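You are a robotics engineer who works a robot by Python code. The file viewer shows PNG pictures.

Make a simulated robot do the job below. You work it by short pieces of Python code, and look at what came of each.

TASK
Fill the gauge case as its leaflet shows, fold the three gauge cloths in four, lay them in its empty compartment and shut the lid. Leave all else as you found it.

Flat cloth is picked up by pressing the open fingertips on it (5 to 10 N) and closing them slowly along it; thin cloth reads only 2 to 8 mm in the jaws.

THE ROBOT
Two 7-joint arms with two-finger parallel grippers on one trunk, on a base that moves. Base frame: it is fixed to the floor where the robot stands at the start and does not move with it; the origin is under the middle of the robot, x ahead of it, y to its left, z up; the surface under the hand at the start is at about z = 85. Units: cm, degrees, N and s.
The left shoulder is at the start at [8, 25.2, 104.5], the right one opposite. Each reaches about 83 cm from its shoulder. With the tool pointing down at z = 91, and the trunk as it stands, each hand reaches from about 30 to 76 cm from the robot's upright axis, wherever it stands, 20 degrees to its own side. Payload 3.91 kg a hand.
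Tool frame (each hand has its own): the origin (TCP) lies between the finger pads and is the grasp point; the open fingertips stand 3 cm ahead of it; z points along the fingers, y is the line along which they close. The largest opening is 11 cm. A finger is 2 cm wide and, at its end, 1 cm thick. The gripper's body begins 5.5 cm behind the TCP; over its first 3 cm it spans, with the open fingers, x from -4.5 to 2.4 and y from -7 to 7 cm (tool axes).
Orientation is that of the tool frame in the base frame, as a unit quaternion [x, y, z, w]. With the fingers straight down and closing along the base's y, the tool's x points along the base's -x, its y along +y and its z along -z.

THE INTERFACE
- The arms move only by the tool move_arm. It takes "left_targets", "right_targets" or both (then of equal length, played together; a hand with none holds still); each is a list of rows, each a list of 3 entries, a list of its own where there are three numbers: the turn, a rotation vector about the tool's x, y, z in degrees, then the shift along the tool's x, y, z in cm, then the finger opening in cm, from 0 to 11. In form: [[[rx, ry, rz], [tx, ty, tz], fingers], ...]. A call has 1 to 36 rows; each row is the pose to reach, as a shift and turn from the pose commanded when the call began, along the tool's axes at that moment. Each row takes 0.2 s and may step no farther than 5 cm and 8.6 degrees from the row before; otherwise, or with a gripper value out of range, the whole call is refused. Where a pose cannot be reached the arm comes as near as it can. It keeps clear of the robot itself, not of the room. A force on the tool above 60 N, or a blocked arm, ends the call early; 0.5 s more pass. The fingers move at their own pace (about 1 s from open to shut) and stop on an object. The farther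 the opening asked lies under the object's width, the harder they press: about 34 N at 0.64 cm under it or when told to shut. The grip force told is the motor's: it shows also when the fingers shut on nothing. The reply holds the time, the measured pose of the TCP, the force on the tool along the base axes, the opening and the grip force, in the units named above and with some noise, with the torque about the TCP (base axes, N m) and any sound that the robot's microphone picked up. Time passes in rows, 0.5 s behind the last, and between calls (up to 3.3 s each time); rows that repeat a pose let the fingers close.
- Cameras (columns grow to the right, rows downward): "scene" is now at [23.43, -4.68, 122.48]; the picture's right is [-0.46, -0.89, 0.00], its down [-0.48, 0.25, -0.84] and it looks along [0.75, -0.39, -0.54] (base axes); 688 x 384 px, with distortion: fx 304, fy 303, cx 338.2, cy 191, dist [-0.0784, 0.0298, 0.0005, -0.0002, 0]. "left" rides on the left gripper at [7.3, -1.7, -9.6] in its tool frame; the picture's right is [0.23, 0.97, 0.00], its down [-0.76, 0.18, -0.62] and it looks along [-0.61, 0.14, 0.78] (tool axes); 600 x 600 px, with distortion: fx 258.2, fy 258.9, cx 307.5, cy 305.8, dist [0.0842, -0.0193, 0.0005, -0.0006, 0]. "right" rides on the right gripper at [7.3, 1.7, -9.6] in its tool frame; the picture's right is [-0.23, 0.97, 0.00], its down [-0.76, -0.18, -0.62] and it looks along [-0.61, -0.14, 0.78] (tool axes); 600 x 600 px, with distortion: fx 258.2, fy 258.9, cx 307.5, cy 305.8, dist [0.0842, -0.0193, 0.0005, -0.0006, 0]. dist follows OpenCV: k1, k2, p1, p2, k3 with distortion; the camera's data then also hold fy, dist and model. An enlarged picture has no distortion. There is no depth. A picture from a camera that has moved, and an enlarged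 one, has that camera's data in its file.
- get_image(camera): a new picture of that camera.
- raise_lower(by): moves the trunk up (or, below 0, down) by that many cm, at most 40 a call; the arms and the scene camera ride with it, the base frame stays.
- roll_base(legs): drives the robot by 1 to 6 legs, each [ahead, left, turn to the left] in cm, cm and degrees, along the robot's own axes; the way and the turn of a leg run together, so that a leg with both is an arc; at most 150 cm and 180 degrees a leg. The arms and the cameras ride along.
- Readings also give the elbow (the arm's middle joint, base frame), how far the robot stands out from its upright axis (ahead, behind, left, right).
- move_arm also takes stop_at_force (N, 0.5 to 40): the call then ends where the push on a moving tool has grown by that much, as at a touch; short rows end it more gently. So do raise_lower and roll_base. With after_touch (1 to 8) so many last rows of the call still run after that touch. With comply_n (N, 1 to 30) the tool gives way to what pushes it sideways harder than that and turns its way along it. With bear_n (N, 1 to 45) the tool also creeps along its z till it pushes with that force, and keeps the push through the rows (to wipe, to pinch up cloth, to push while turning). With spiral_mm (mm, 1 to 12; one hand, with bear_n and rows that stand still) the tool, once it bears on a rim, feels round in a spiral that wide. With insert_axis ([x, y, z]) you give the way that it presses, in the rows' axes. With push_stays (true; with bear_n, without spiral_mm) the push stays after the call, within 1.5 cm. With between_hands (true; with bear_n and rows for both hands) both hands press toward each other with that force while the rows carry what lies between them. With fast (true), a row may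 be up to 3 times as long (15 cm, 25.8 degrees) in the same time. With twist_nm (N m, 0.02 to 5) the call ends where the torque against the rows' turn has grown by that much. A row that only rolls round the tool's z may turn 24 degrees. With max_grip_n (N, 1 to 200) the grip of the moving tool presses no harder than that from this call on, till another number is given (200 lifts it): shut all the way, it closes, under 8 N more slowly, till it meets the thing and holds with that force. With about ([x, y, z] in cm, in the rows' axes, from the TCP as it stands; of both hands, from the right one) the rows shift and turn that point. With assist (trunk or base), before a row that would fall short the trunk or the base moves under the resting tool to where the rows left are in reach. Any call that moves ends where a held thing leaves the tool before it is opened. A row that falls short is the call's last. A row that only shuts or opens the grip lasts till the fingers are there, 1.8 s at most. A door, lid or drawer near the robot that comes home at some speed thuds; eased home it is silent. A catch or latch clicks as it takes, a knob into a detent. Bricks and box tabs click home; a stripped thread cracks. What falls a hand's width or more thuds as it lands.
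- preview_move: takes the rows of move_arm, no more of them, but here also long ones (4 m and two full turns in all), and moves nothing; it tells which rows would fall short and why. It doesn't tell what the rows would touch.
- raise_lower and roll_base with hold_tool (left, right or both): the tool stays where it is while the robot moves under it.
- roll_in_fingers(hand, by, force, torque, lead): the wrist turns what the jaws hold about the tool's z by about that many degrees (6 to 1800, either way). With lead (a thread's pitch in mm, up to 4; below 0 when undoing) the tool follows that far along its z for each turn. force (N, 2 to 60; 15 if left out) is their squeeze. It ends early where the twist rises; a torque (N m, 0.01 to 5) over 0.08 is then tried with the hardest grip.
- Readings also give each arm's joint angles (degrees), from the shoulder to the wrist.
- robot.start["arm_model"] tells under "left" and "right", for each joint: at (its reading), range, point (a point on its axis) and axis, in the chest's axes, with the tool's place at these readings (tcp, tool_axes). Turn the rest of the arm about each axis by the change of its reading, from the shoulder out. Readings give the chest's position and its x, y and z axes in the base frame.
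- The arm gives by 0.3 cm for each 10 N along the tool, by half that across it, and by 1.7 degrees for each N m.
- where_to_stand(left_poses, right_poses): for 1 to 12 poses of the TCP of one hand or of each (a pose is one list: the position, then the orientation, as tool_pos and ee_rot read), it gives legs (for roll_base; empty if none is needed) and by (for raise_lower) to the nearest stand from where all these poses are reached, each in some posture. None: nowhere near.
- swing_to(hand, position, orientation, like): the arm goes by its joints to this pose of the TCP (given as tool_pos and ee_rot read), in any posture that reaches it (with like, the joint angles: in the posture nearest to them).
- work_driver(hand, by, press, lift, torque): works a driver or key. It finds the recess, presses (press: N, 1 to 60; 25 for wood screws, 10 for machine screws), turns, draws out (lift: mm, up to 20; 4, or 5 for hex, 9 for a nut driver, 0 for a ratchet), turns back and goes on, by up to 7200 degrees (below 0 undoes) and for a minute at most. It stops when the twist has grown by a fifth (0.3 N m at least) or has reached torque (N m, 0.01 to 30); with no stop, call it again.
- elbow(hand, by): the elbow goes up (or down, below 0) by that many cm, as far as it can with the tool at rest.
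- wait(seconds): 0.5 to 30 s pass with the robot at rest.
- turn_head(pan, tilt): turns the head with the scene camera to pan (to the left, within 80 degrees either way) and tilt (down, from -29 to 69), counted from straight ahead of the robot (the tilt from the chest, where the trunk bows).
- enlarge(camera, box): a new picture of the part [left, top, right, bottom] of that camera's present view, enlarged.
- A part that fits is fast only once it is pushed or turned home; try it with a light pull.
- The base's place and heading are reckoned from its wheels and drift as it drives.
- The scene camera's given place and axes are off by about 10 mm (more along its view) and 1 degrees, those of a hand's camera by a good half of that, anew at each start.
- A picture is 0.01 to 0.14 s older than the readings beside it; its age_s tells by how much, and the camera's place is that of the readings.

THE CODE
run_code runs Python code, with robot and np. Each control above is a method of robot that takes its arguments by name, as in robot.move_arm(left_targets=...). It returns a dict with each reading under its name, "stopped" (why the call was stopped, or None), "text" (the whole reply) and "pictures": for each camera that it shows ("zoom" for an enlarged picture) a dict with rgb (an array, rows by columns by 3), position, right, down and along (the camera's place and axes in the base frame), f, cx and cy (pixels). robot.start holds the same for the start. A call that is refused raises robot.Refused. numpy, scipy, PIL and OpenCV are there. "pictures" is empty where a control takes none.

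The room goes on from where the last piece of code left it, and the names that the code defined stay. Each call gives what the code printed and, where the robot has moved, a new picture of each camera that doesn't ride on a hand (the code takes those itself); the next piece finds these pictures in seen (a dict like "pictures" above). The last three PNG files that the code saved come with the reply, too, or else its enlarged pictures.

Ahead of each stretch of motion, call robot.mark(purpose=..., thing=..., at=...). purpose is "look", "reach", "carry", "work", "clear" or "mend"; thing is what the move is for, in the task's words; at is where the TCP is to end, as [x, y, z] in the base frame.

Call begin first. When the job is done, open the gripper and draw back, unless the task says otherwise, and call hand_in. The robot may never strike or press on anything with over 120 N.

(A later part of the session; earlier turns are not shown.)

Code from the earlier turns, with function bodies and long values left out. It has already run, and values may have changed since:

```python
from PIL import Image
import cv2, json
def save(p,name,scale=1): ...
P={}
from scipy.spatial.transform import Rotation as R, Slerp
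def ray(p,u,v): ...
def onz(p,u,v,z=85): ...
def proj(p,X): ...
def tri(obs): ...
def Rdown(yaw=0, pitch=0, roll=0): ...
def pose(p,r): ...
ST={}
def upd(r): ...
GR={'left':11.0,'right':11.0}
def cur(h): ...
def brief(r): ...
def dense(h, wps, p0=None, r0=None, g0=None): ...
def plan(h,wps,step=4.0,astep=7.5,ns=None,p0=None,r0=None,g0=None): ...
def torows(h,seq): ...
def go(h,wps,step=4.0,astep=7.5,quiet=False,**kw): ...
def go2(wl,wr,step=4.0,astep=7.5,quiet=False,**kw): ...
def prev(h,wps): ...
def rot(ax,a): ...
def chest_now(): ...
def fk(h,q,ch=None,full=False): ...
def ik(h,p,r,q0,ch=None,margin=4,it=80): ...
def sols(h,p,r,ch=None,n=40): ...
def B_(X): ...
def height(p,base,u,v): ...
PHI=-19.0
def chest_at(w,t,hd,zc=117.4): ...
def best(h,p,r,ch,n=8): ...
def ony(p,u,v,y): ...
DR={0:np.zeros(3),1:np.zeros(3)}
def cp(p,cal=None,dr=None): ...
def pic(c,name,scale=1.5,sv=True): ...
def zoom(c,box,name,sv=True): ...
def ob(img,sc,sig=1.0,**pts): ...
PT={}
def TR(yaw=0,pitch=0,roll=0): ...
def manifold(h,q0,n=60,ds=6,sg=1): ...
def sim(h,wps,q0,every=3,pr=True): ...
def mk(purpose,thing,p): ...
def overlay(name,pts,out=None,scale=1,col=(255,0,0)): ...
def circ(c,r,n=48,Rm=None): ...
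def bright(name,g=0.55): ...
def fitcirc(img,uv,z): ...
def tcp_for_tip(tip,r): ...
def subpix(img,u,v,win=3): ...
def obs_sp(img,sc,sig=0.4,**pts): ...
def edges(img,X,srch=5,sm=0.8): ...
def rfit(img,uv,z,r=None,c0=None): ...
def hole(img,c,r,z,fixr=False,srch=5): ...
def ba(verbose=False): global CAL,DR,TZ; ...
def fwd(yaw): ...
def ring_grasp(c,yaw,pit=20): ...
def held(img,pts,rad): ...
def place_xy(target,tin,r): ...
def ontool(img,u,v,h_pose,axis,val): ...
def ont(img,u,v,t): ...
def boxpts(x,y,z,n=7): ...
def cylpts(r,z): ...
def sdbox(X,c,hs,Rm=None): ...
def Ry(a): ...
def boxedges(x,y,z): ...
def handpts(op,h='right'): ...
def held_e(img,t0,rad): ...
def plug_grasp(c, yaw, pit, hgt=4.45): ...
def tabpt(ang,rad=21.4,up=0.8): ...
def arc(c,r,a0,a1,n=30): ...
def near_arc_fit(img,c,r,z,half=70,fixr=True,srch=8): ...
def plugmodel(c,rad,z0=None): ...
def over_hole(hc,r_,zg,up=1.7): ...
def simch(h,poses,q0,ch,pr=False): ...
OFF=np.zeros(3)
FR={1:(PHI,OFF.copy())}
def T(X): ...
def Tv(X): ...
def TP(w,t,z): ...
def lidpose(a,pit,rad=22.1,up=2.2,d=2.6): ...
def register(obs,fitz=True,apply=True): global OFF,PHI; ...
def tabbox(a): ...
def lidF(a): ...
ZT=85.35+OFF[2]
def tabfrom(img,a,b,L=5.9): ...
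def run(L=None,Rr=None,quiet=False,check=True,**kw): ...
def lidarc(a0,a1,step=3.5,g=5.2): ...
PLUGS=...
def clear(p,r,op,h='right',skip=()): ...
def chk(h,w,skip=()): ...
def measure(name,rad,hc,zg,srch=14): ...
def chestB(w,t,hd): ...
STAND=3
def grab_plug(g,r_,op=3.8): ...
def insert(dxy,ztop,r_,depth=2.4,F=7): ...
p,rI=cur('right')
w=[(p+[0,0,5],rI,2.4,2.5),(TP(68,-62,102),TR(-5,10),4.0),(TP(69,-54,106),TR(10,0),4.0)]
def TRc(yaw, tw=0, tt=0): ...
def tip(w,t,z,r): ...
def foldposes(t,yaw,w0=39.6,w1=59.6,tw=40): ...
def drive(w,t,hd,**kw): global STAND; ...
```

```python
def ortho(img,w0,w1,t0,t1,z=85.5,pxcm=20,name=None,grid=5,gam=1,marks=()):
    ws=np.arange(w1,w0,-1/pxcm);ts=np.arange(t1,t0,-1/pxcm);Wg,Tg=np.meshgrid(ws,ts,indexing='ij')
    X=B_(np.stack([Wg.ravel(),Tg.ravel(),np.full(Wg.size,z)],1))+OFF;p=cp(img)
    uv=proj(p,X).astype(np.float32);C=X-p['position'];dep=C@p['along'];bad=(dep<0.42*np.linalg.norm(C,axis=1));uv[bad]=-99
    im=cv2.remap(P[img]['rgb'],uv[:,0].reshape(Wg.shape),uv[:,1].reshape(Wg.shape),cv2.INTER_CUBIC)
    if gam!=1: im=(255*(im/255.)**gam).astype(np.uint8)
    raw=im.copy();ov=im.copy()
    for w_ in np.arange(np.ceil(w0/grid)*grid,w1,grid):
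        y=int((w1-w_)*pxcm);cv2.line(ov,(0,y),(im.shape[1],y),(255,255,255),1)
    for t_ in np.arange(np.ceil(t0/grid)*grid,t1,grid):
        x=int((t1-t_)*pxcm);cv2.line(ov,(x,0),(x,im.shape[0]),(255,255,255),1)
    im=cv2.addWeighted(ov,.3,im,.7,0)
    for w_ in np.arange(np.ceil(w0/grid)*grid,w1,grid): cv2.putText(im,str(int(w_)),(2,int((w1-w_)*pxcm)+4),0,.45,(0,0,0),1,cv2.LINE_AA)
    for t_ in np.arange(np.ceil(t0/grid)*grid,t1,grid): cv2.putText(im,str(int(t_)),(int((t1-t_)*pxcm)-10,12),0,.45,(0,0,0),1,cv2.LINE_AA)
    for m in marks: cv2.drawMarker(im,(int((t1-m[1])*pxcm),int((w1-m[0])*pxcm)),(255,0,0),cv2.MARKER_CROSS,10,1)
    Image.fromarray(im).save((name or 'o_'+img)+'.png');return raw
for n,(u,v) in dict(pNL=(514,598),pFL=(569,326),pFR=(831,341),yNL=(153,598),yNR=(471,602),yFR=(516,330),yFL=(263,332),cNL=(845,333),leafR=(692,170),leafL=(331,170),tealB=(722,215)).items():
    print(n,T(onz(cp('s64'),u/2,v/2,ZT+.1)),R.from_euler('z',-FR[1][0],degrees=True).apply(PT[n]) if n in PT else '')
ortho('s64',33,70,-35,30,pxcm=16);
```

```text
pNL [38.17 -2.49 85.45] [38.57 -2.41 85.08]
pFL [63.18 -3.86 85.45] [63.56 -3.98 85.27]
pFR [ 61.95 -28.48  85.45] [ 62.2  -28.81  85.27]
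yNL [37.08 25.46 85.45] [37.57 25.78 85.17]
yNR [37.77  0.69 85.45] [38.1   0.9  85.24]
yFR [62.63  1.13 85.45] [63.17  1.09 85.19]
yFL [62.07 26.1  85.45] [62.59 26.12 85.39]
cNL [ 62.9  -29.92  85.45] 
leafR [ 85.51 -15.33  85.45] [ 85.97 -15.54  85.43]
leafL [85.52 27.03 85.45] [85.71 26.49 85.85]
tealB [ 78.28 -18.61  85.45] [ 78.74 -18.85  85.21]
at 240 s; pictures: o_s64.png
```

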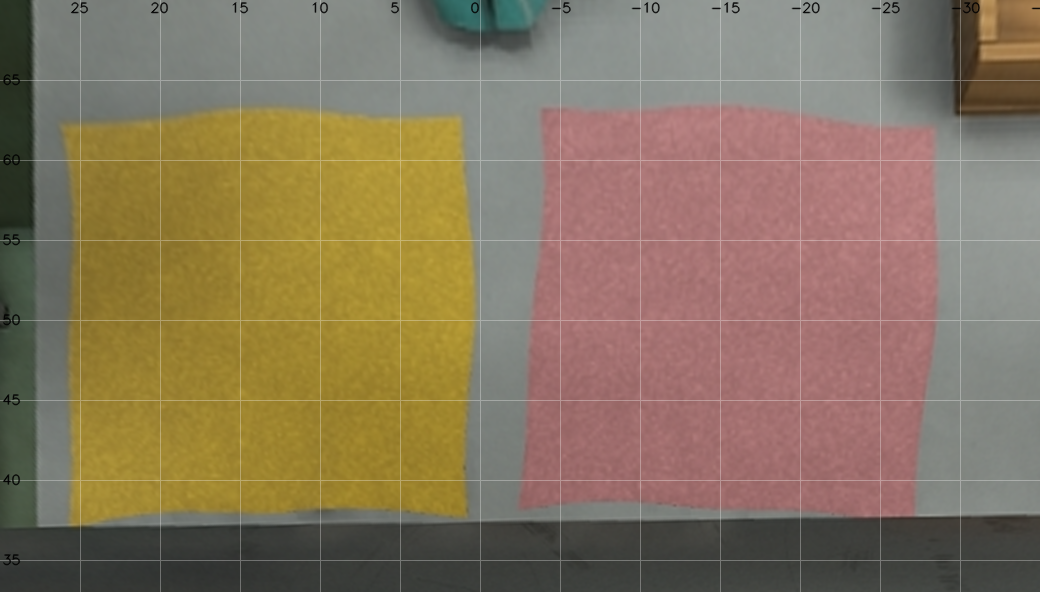

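```python
rLc=TRc(-93);rRc=TRc(87)
wl=[(TP(54,5,105),TRc(-112,-3),4.0),(TP(46,-2,98),TRc(-98),4.0),(TP(40.2,-4.8,93),rLc,4.0)]
wr=[(TP(47,-58,102),TRc(25),4.0),(TP(46,-35,98),TRc(68),4.0),(TP(39.2,-24.9,93),rRc,4.0)]
mk('reach','pink gauge cloth',TP(39.2,-24.9,88.6))
r=go2(wl,wr);print(ST['left_joint angles'],ST['right_joint angles'],T(ST['left_elbow']),T(ST['right_elbow']))
pic('left','l65',sv=False);pic('right','r65',sv=False)
ortho('l65',33,48,-14,4,pxcm=36,grid=1,gam=.7);ortho('r65',33,48,-34,-16,pxcm=36,grid=1,gam=.7);
```

```text
t=244.3 stopped=None
 left: pos [36.78, -17.35, 93.13] q [0.826, 0.563, 0.001, 0.002] F [0.2, 0.3, -0.1] w 4.01 g 0.0
 right: pos [29.37, -36.05, 93.19] q [-0.561, 0.828, 0.0, 0.002] F [0.1, -0.4, 0.4] w 4.01 g 0.1
 left joints allow a turn about the tool's z of: [190.0, -160.0] | right joints allow a turn about the tool's z of: [150.0, -200.0]
[106.9, 32.7, -94.9, 140.1, 79.7, -89.0, 14.2] [97.3, 30.2, -86.5, 141.2, 77.3, -97.7, 23.3] [ 46.51  25.38 113.13] [ 47.   -54.6  108.44]
at 244 s; pictures: scene, o_l65.png, o_r65.png
```

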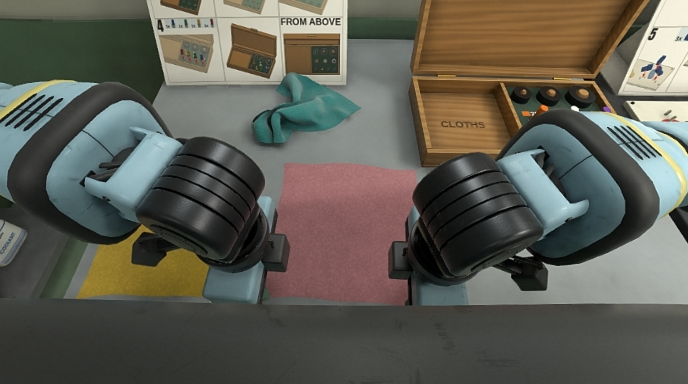

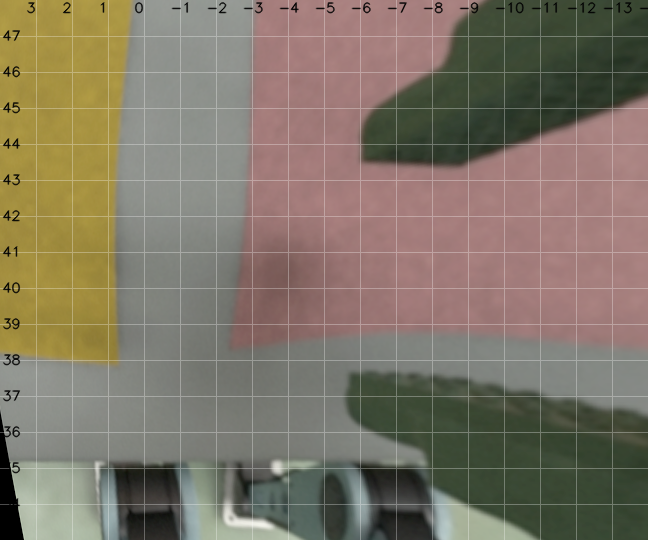

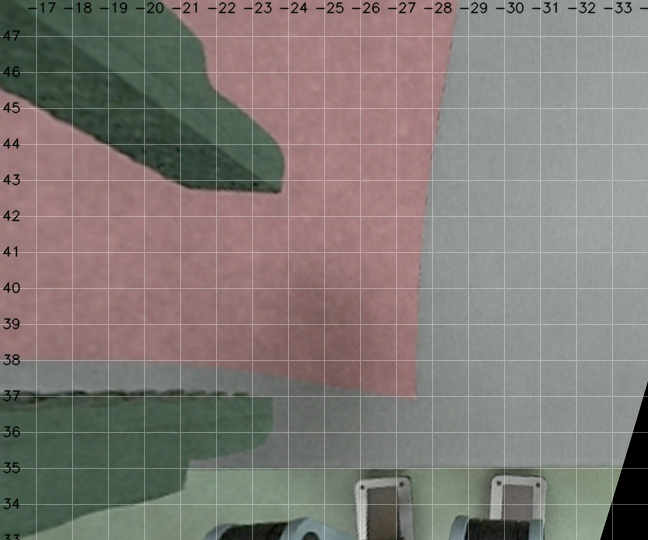

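```python
def pinch(hands,op,F=7,pre=5,dstep=0.45):
    gs=[op]*pre+list(np.arange(op-dstep,0.3,-dstep))+[0.0,0.0]
    a={h+'_targets':[[[0,0,0],[0,0,0],float(g)] for g in gs] for h in hands}
    r=upd(robot.move_arm(**a,bear_n=F))
    for h in hands: GR[h]=0.0;print(h,'tip',T(cur(h)[0]+cur(h)[1].apply([0,0,3])),'w',r[h+'_gripper_width'],'g',r[h+'_grip_force'],'F',r[h+'_contact_force'])
    print(r['stopped'],[x for x in r['text'].split('\n') if not x.startswith(('time','left_','right_','trunk','robot x','stands','chest','head')) and 'joints allow' not in x])
    return r
pl=(38.6+.3+1.8,-4.6);pr=(37.35+.3+1.8,-25.3)
go2([(tip(*pl,87.3,rLc),rLc,3.6,2),(tip(*pl,85.95,rLc),rLc,3.6,.7)],[(tip(*pr,87.3,rRc),rRc,3.6,2),(tip(*pr,85.95,rRc),rRc,3.6,.7)],quiet=True)
print(ST['left_contact_force'],ST['right_contact_force'])
mk('work','pink gauge cloth',tip(*pr,85.4,rRc))
r=pinch(['left','right'],3.6)
zoom('left',[190,120,430,360],'l66a');bright('l66a',.6);zoom('right',[190,120,430,360],'r66a');bright('r66a',.6)
```

```text
[0.2, 0.2, -0.1] [0.0, -0.6, 0.3]
left tip [40.7  -4.62 84.81] w 0.16 g 33.8 F [-0.2, -2.0, 5.3]
right tip [ 39.52 -25.26  85.3 ] w 0.85 g 27.4 F [1.2, 1.8, 5.6]
None []
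at 249 s; pictures: scene, l66a.png, r66a.png
```

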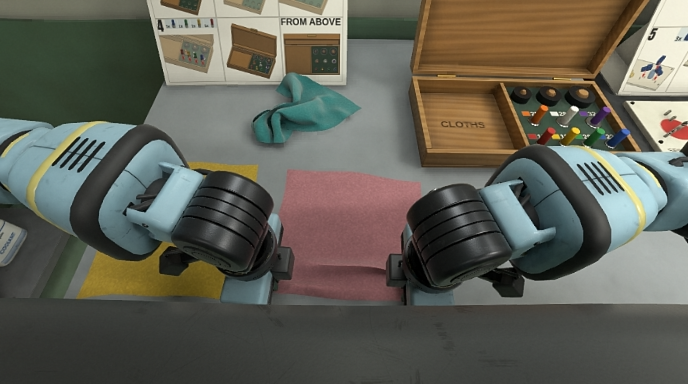

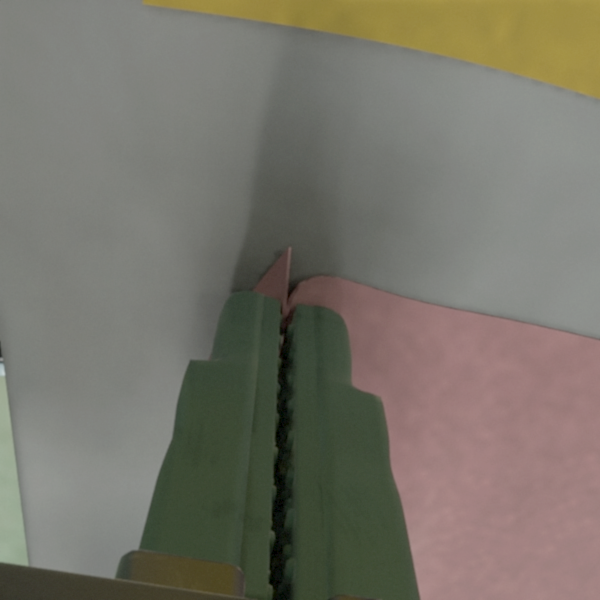

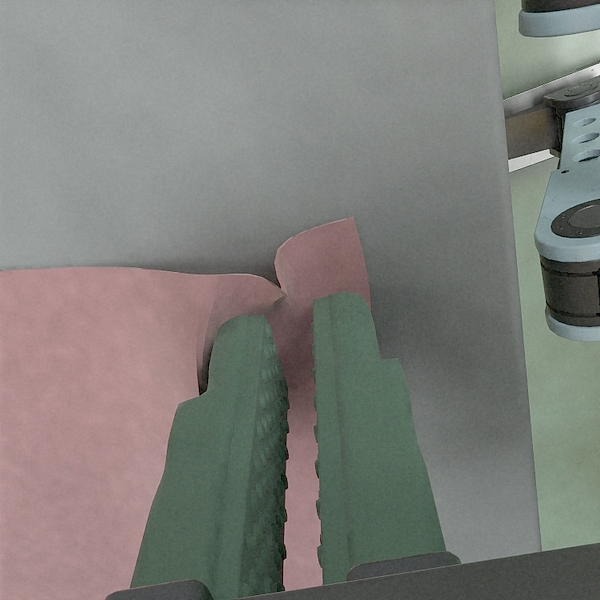

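```python
ortho('s64',33,70,-35,5,pxcm=16,name='t0');pic('scene','s66',sv=False);ortho('s66',33,70,-35,5,pxcm=16)
pL_,_=cur('left');pR_,_=cur('right')
r=go2([(pL_+B_([.4,0,3.3]),rLc,0,1.2)],[(pR_+B_([.4,0,2.9]),rRc,0,1.2)])
zoom('left',[150,60,470,380],'l67a');bright('l67a',.6);zoom('right',[150,60,470,380],'r67a');bright('r67a',.6)
```

```text
t=249.9 stopped=None
 left: pos [37.57, -17.38, 91.03] q [0.828, 0.561, 0.001, -0.002] F [0.0, -0.8, -0.4] w 0.16 g 34.4
 right: pos [29.93, -36.62, 91.16] q [-0.564, 0.826, -0.001, -0.003] F [0.6, 0.2, 0.1] w 0.83 g 26.8
 left joints allow a turn about the tool's z of: [190.0, -170.0] | right joints allow a turn about the tool's z of: [150.0, -200.0]
at 250 s; pictures: scene, o_s66.png, l67a.png, r67a.png
```

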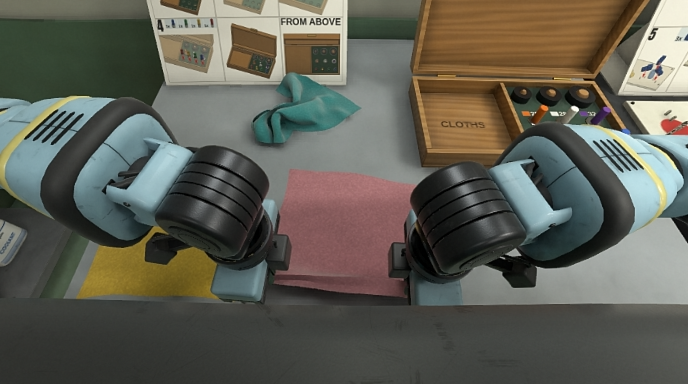

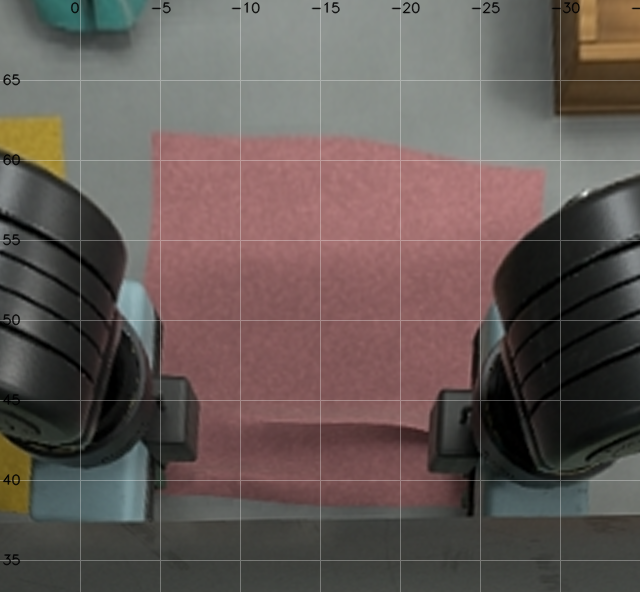

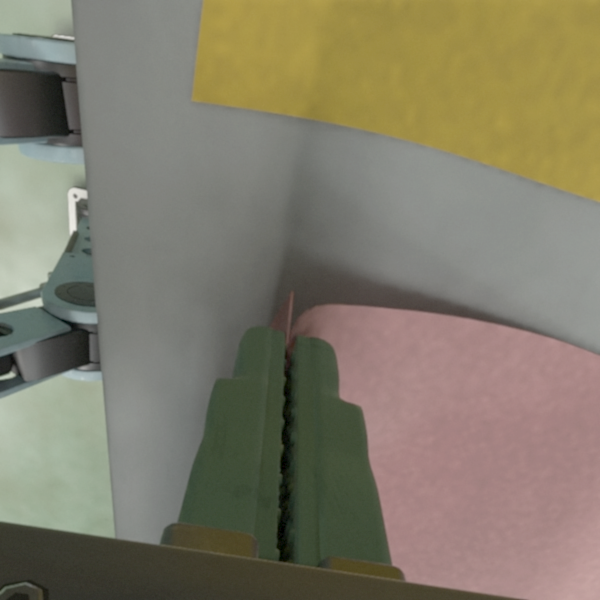

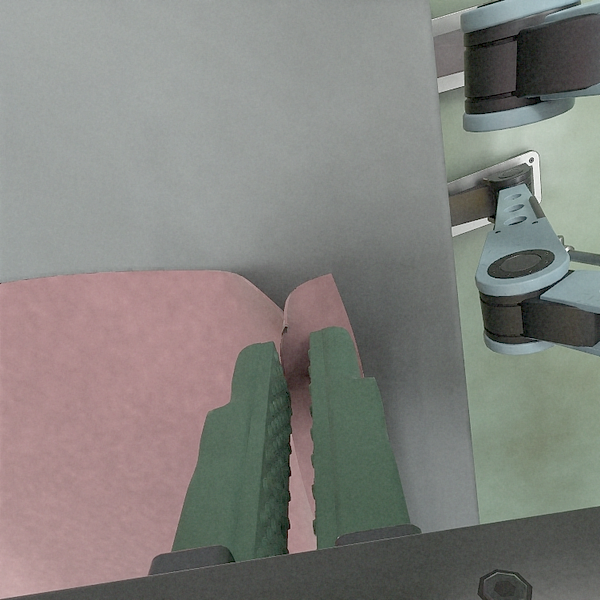

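```python
def tipnow(h): p,r=cur(h);return T(p+r.apply([0,0,3]))
def foldpath(h,end,yaw,ztab,tw=40,prof=((0.08,4.8,.05),(0.25,6.8,.15),(0.5,7.8,.4),(0.72,6.6,.7),(0.88,4.5,.92),(1,2.6,1))):
    a=tipnow(h);w=[]
    for s,z,k in prof:
        r=TRc(yaw,tw*k);w.append((tip(a[0]+(end[0]-a[0])*s,a[1]+(end[1]-a[1])*s,ztab+z,r),r,0.0,1.6))
    return w
pic('scene','s67',sv=False);ortho('s67',33,70,-35,5,pxcm=16)
wl=foldpath('left',(58.3,-6.4),-95.5,84.95);wr=foldpath('right',(56.3,-26.7),84.5,85.35)
mk('work','pink gauge cloth',wr[-1][0])
r=go2(wl,wr,astep=5)
pic('scene','s68',sv=False);ortho('s68',40,70,-35,5,pxcm=22)
zoom('left',[100,20,520,440],'l68a');bright('l68a',.6);zoom('right',[100,20,520,440],'r68a');bright('r68a',.6)
```

```text
t=253.8 stopped=stopped in row 17 (right hand): the held thing left the tool; the commanded pose is now the measured one
 left: pos [55.22, -25.08, 90.04] q [0.788, 0.514, -0.212, -0.266] F [0.4, -1.1, -1.2] w 0.16 g 33.9
 right: pos [46.69, -43.92, 90.54] q [-0.508, 0.791, 0.267, -0.213] F [0.6, 0.4, 0.7] w 0.04 g 0.1
 left joints allow a turn about the tool's z of: [120.0, -230.0] | right joints allow a turn about the tool's z of: [220.0, -140.0] | stopped in row 17 (right hand): the held thing left the tool; the commanded pose is now the measured one
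at 254 s; pictures: scene, o_s68.png, l68a.png, r68a.png
```

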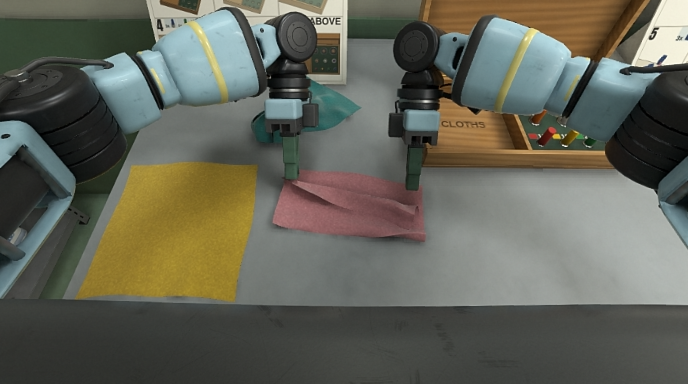

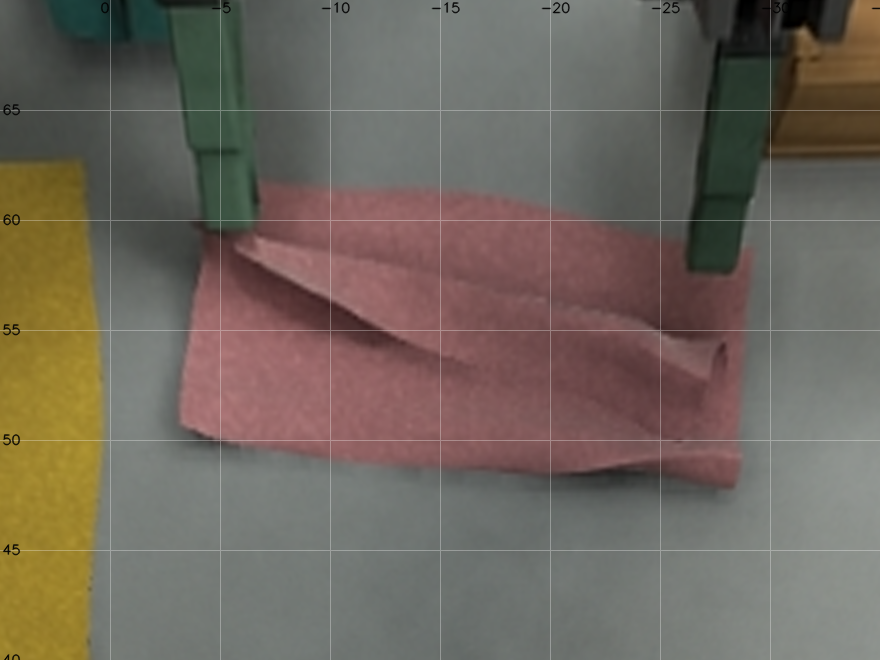

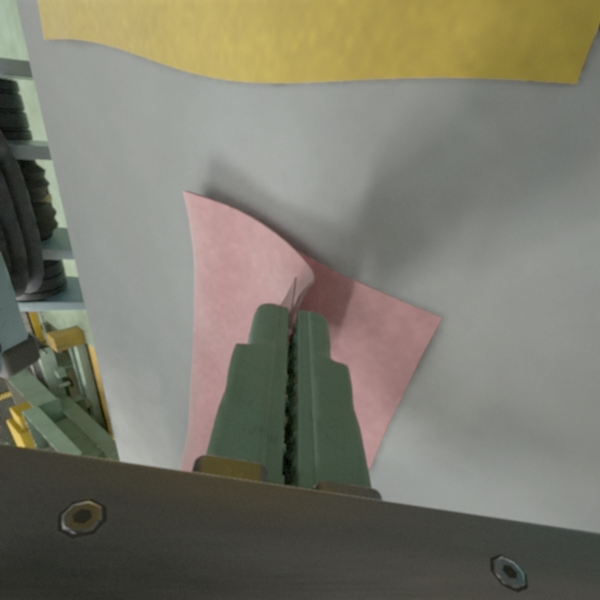

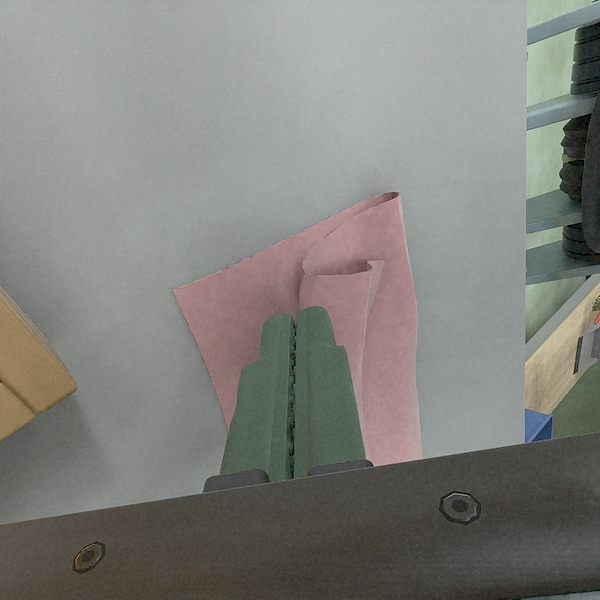

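```python
zoom('scene',[340,160,450,250],'s68a');bright('s68a',.8)
zoom('right',[200,130,420,330],'r68b');bright('r68b',.8)
zoom('scene',[260,150,370,240],'s68b');bright('s68b',.8)
print(tipnow('left'),tipnow('right'))
```

```text
[58.29 -6.27 87.56] [ 56.2  -26.83  88.06]
at 254 s; pictures: s68a.png, r68b.png, s68b.png
```

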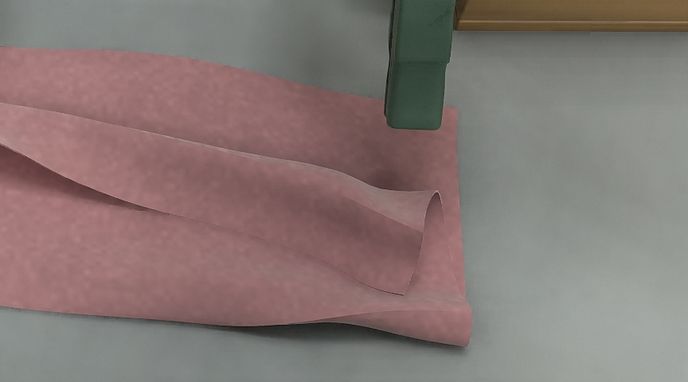

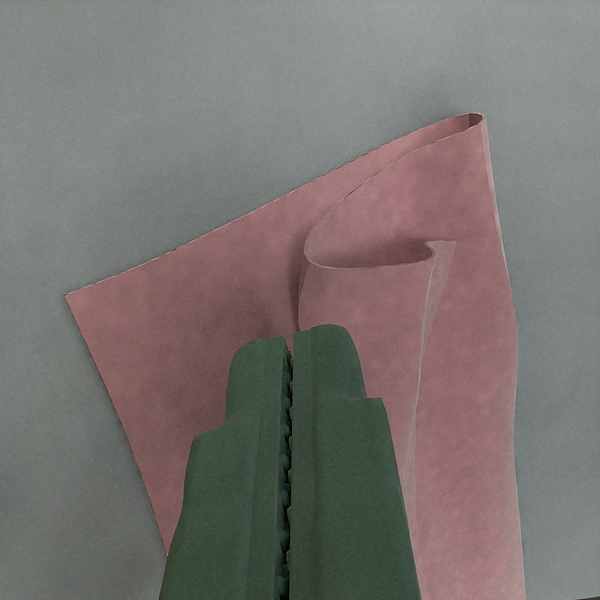

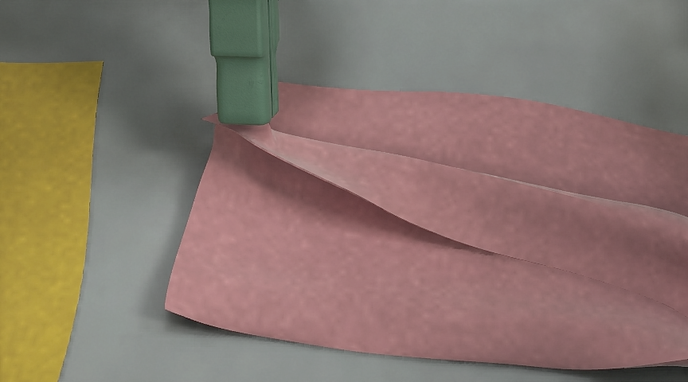

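```python
for n,a,b in [('farcorner',(458,107),(64,295)),('fold',(470,335),(483,118)),('hemcorner',(403,295),(456,241)),('hook',(423,232),(431,258)),('apex',(436,191),(306,255))]:
    X,e=tri([(cp('s68a'),*a),(cp('r68b'),*b)]);print(n,T(X),np.round(e,2))
print(T(onz(cp('s68a'),458,107,ZT+.1)),T(onz(cp('r68b'),64,295,ZT+.1)))
ortho('r68a',44,64,-33,-17,pxcm=40,grid=1,z=86.0,gam=.7);
```

```text
farcorner [ 58.69 -29.49  85.33] [0.1 0.1]
fold [ 47.95 -28.34  86.16] [0.02 0.02]
hemcorner [ 49.55 -26.02  86.09] [0.05 0.05]
hook [ 51.67 -26.76  87.35] [0.05 0.05]
apex [ 54.04 -27.87  86.25] [0.15 0.15]
[ 58.68 -29.37  85.45] [ 58.68 -29.6   85.45]
at 254 s; pictures: o_r68a.png
```

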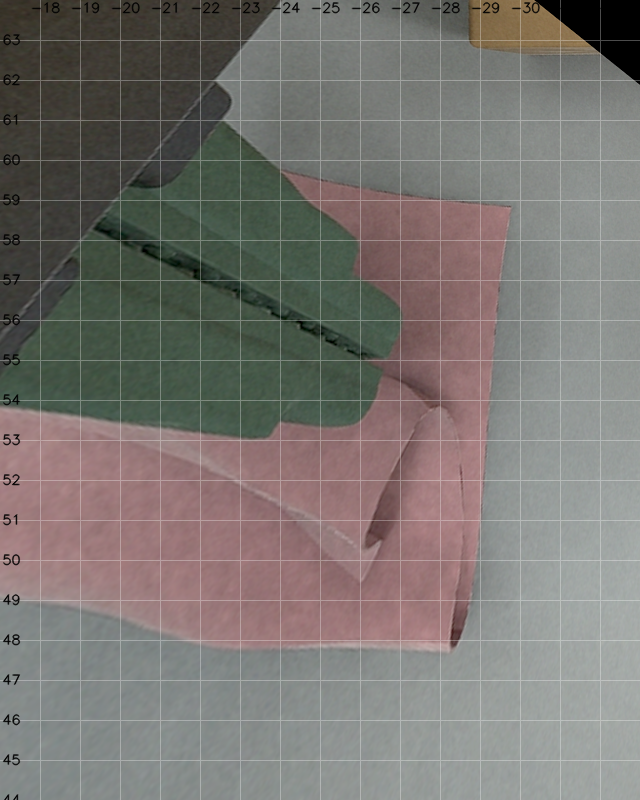

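```python
rg_=TRc(68)
mk('mend','pink gauge cloth',tip(51.8,-25.5,86.15,rg_))
r=go('right',[(tip(54.5,-26.2,89.8,TRc(78,22)),TRc(78,22),4.2,2),(tip(51.8,-25.5,88.6,rg_),rg_,4.2,2),(tip(51.8,-25.5,86.15,rg_),rg_,4.2,.8)],quiet=True);print(tipnow('right'),r['right_contact_force'])
zoom('right',[190,130,430,370],'r69a');bright('r69a',.6)
```

```text
[ 51.88 -25.46  86.23] [0.7, -0.6, 1.4]
at 257 s; pictures: scene, r69a.png
```

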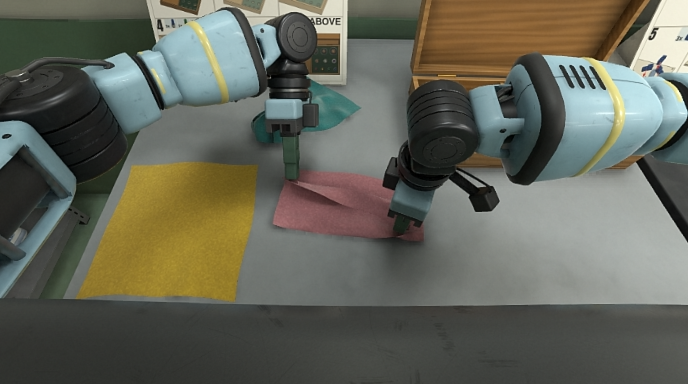

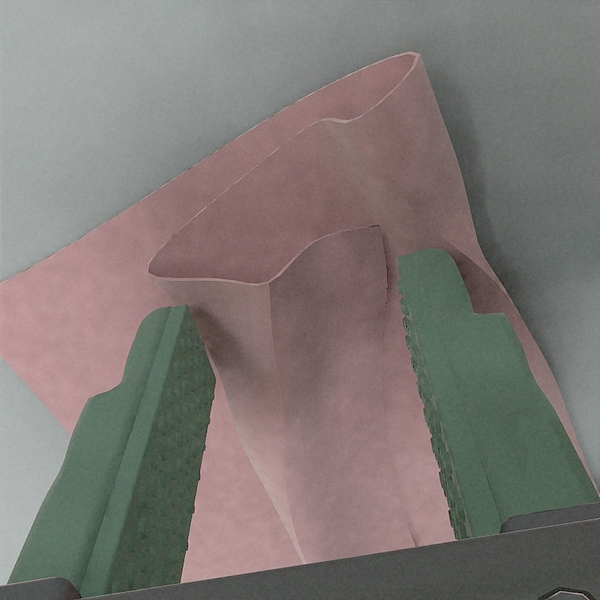

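```python
def close_slow(h,op,dstep=.6,**kw):
    gs=list(np.arange(op-dstep,0.3,-dstep))+[0.0,0.0]
    r=upd(robot.move_arm(**{h+'_targets':[[[0,0,0],[0,0,0],float(g)] for g in gs]},**kw));GR[h]=0.0
    print(h,'w',r[h+'_gripper_width'],'g',r[h+'_grip_force'],'F',r[h+'_contact_force'],r['stopped']);return r
close_slow('right',4.2)
zoom('right',[190,130,430,370],'r70a');bright('r70a',.6)
p,_=cur('right')
r=go('right',[(p+B_([-.7,0,2.5]),rg_,0,1.0)])
zoom('right',[150,60,470,380],'r71a');bright('r71a',.6)
```

```text
right w 0.2 g 34.0 F [0.1, -0.5, 0.4] None
t=259.8 stopped=None
 left: pos [55.24, -25.1, 90.04] q [0.787, 0.515, -0.212, -0.265] F [0.5, -1.2, -1.2] w 0.16 g 33.5
 right: pos [40.42, -40.47, 91.87] q [-0.417, 0.909, 0.0, 0.001] F [0.2, -0.6, 0.6] w 0.2 g 34.3
 right joints allow a turn about the tool's z of: [150.0, -190.0]
at 260 s; pictures: scene, r70a.png, r71a.png
```

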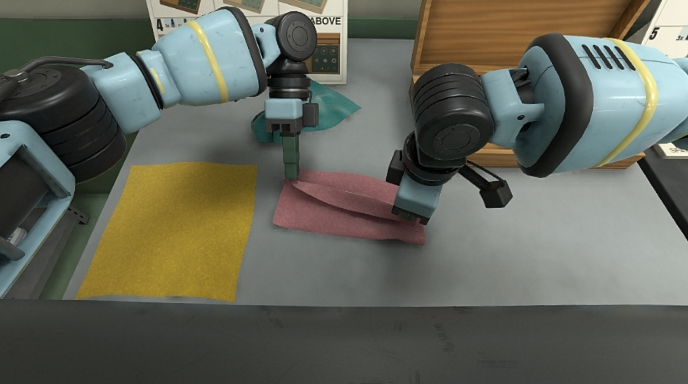

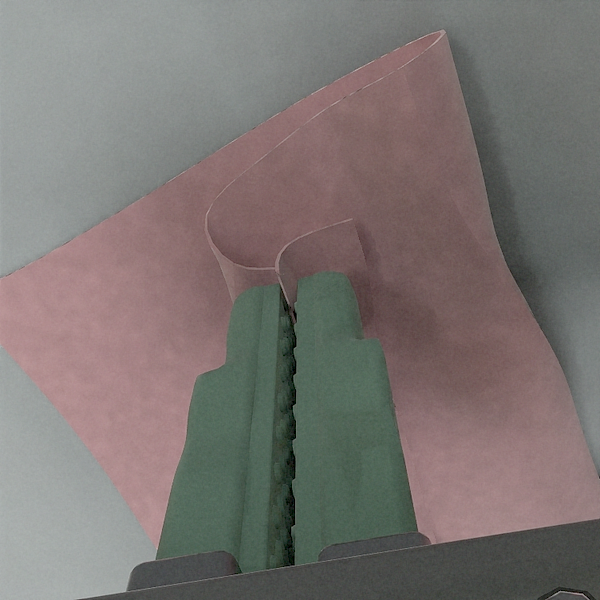

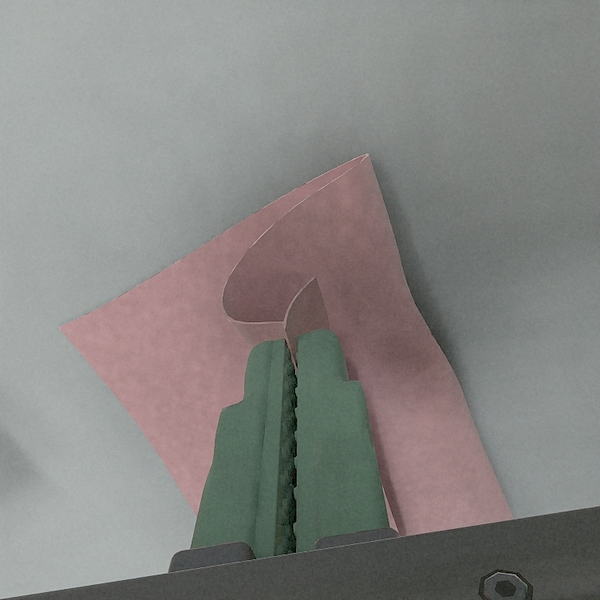

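```python
def path2(h,pts,yaw,ztab):
    return [(tip(w_,t_,ztab+z,TRc(yaw if yw is None else yw,tw)),TRc(yaw if yw is None else yw,tw),0.0,1.5) for w_,t_,z,tw,yw in pts]
wl=path2('left',[(53.5,-6.0,6.2,18,None),(48.8,-5.6,7.6,5,None)],-95.5,84.95)
wr=path2('right',[(48.5,-26.0,6.2,0,78),(45.8,-26.3,7.6,5,84)],84,85.35)
go2(wl,wr,astep=6,quiet=True)
pic('scene','s72',sv=False);zoom('left',[100,20,520,440],'l72a');bright('l72a',.6);zoom('right',[100,20,520,440],'r72a');bright('r72a',.6)
print(ST['left_gripper_width'],ST['right_gripper_width'])
```

```text
0.16 0.2
at 263 s; pictures: scene, l72a.png, r72a.png
```

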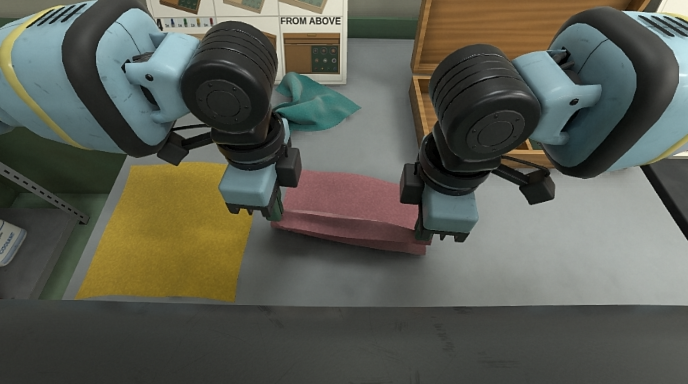

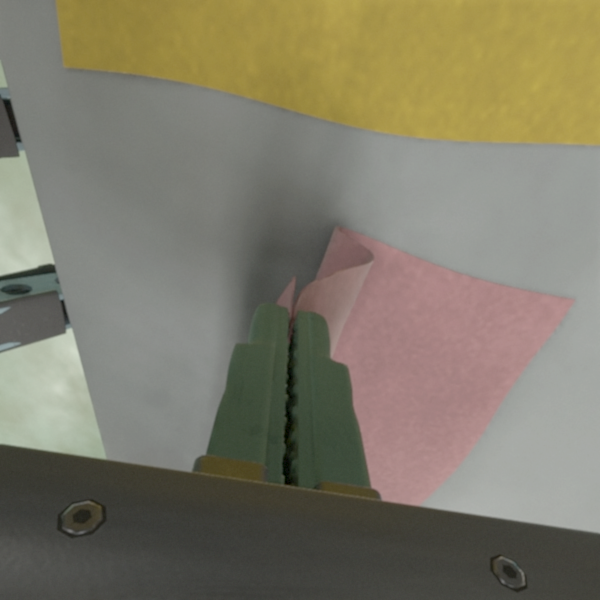

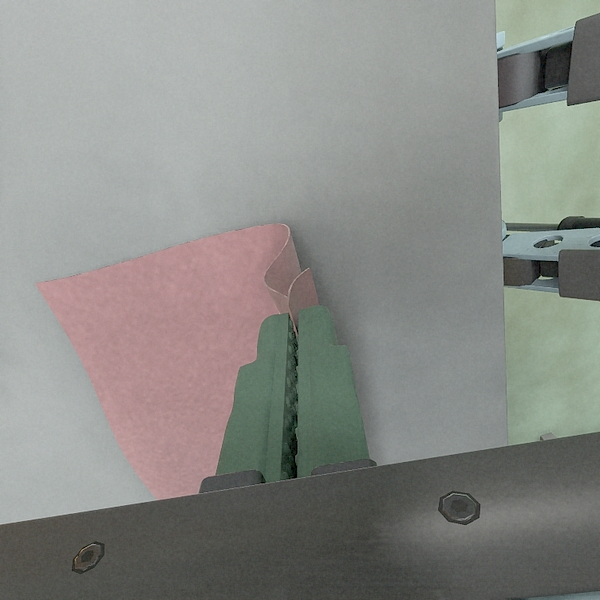

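```python
print('L far',T(onz(cp('l72a'),576,298,85.05)),'L fold',T(onz(cp('l72a'),336,226,85.3)),'R far',T(onz(cp('r72a'),36,283,ZT+.1)),'R fold',T(onz(cp('r72a'),284,224,ZT+.6)))
print('scene',[T(onz(cp('s72'),u,v,ZT+.4)) for u,v in[(272,226),(350,243),(424,255)]],tipnow('left'),tipnow('right'))
zoom('scene',[255,160,445,270],'s72a')
```

```text
L far [62.34 -5.25 84.88] L fold [49.89 -3.59 85.13] R far [ 57.64 -29.8   85.45] R fold [ 45.24 -28.21  85.95]
scene [array([49.98, -3.33, 85.75]), array([ 47.28, -16.25,  85.75]), array([ 45.45, -27.93,  85.75])] [48.71 -5.57 92.6 ] [ 45.85 -26.23  92.9 ]
at 263 s; pictures: s72a.png
```

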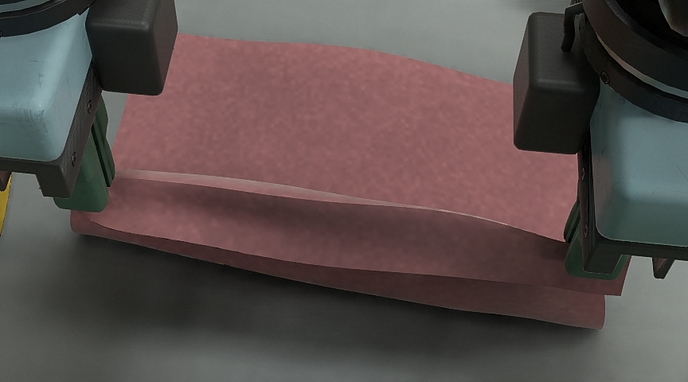

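```python
wl=path2('left',[(52.5,-6.1,6.6,18,-97),(56,-6.6,4.3,33,-98),(58.2,-6.9,2.1,40,-99)],-99,84.95)
wr=path2('right',[(49.3,-26.9,6.6,18,83),(52.6,-27.5,4.3,33,82),(54.7,-27.8,2.1,40,81)],81,85.35)
mk('work','pink gauge cloth',wr[-1][0])
go2(wl,wr,astep=6,quiet=True);print(ST['left_gripper_width'],ST['right_gripper_width'])
zoom('scene',[255,150,445,260],'s73a');zoom('left',[100,20,520,440],'l73a');bright('l73a',.6);zoom('right',[100,20,520,440],'r73a');bright('r73a',.6)
```

```text
0.16 0.2
at 265 s; pictures: scene, s73a.png, l73a.png, r73a.png
```

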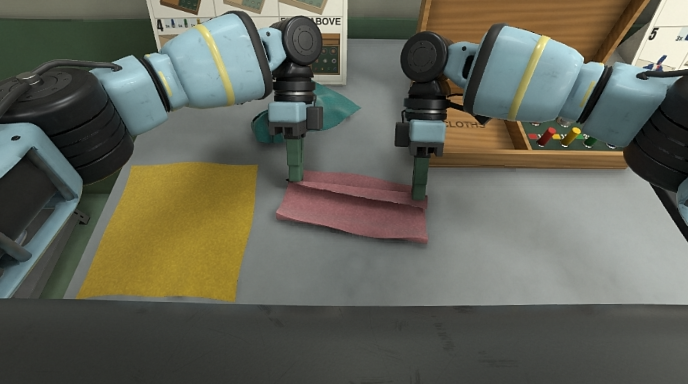

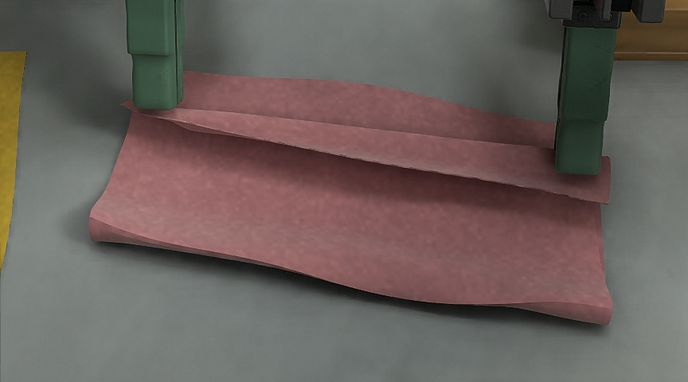

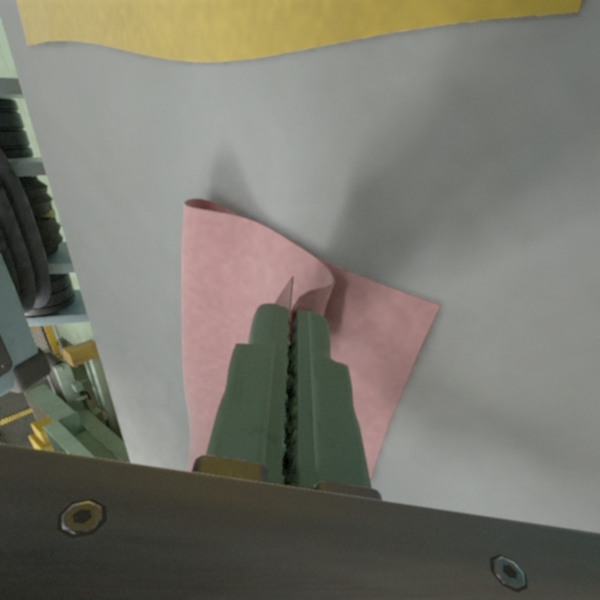

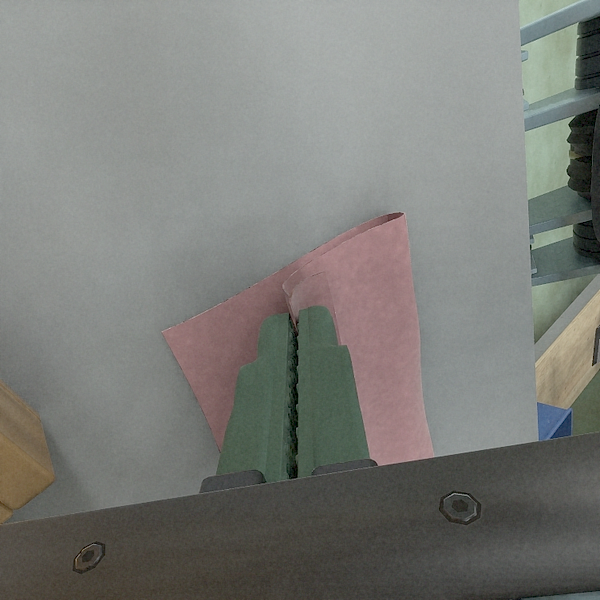

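```python
print('L far',T(onz(cp('l73a'),439,305,85.05)),'L fold',T(onz(cp('l73a'),186,203,85.6)),'R far',T(onz(cp('r73a'),162,332,ZT+.1)),'R fold',T(onz(cp('r73a'),404,213,ZT+.6)))
print('scene',[T(onz(cp('s73a'),u,v,ZT+.4)) for u,v in[(90,238),(350,285),(610,322)]],tipnow('left'),tipnow('right'))
```

```text
L far [62.28 -5.14 84.88] L fold [50.79 -4.18 85.43] R far [ 58.28 -29.97  85.45] R fold [ 46.76 -28.38  85.95]
scene [array([51.31, -3.85, 85.75]), array([ 49.09, -16.59,  85.75]), array([ 47.47, -28.77,  85.75])] [58.21 -6.9  87.11] [ 54.71 -27.84  87.51]
at 265 s; pictures: none, as the robot has not moved
```

```python
pl_,rl_=cur('left');pr_,rr_=cur('right')
mk('clear','pink gauge cloth',pr_+B_([4,0,6]))
go2([(pl_+B_([0,0,.3]),rl_,1.5),(pl_+B_([1.2,0,.6]),rl_,1.5,.7),(pl_+B_([3,0,1.3]),rl_,1.5,1),(pl_+B_([4,1,6]),rl_,1.5,2.5)],
    [(pr_+B_([0,0,.3]),rr_,1.5),(pr_+B_([1.2,0,.6]),rr_,1.5,.7),(pr_+B_([3,0,1.3]),rr_,1.5,1),(pr_+B_([4,-1,6]),rr_,1.5,2.5)],quiet=True)
zoom('scene',[255,150,445,260],'s74a');ortho('s74a',42,66,-34,0,pxcm=24,grid=2);zoom('right',[100,20,520,440],'r74a');bright('r74a',.6)
```

```text
at 267 s; pictures: scene, s74a.png, o_s74a.png, r74a.png
```

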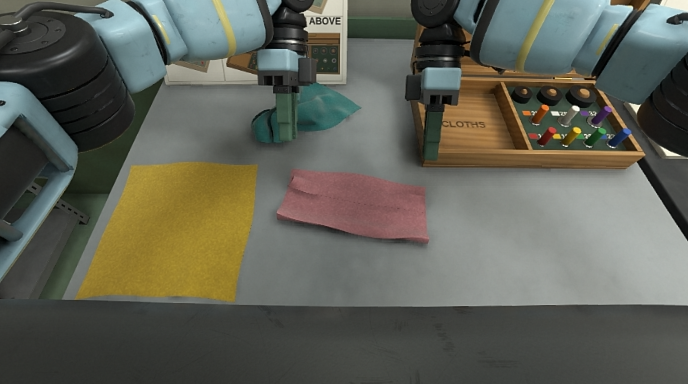

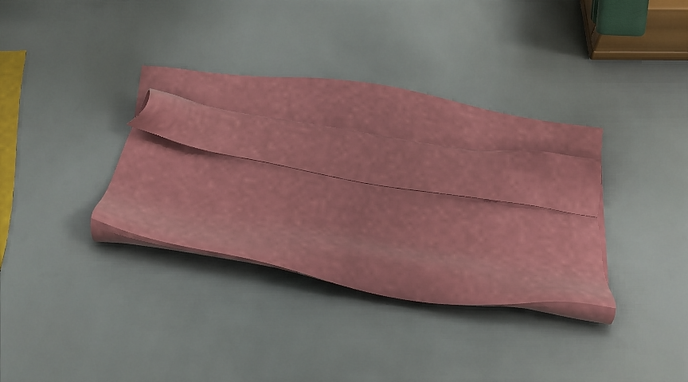

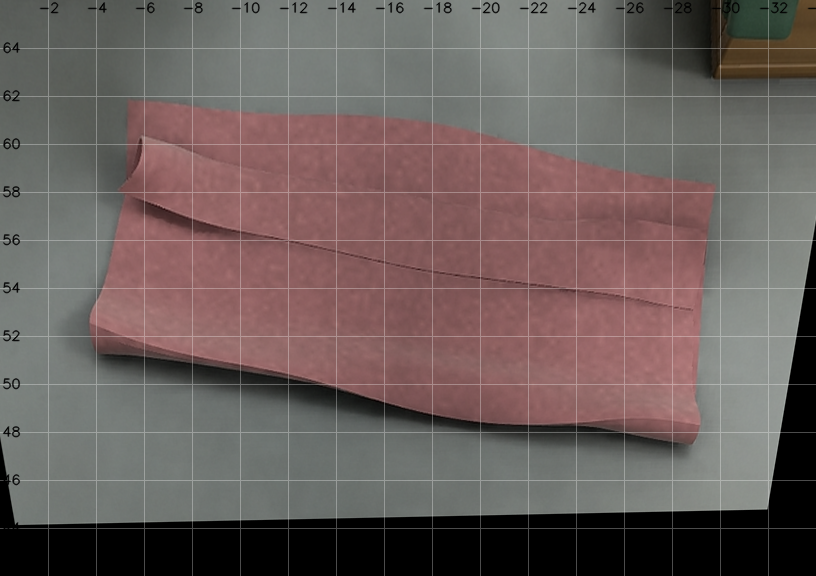

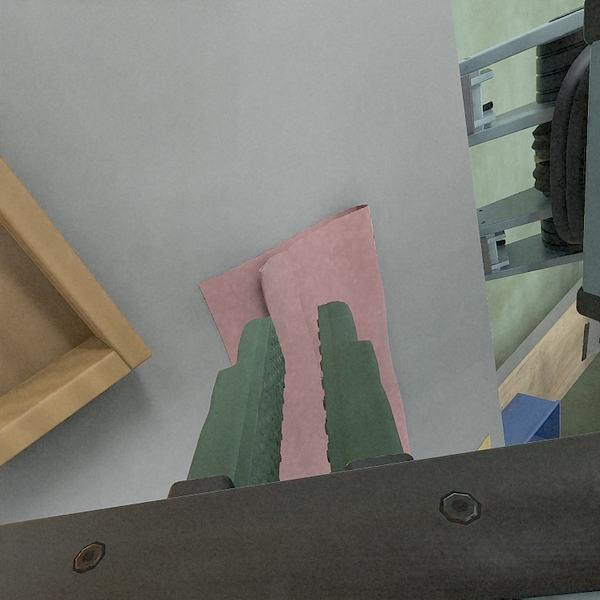

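```python
zoom('left',[200,90,440,330],'l74a');bright('l74a',.7)
zoom('scene',[275,160,355,215],'s74b');bright('s74b',.8)
zoom('right',[230,120,390,280],'r74b');bright('r74b',.8)
```

```text
at 267 s; pictures: l74a.png, s74b.png, r74b.png
```

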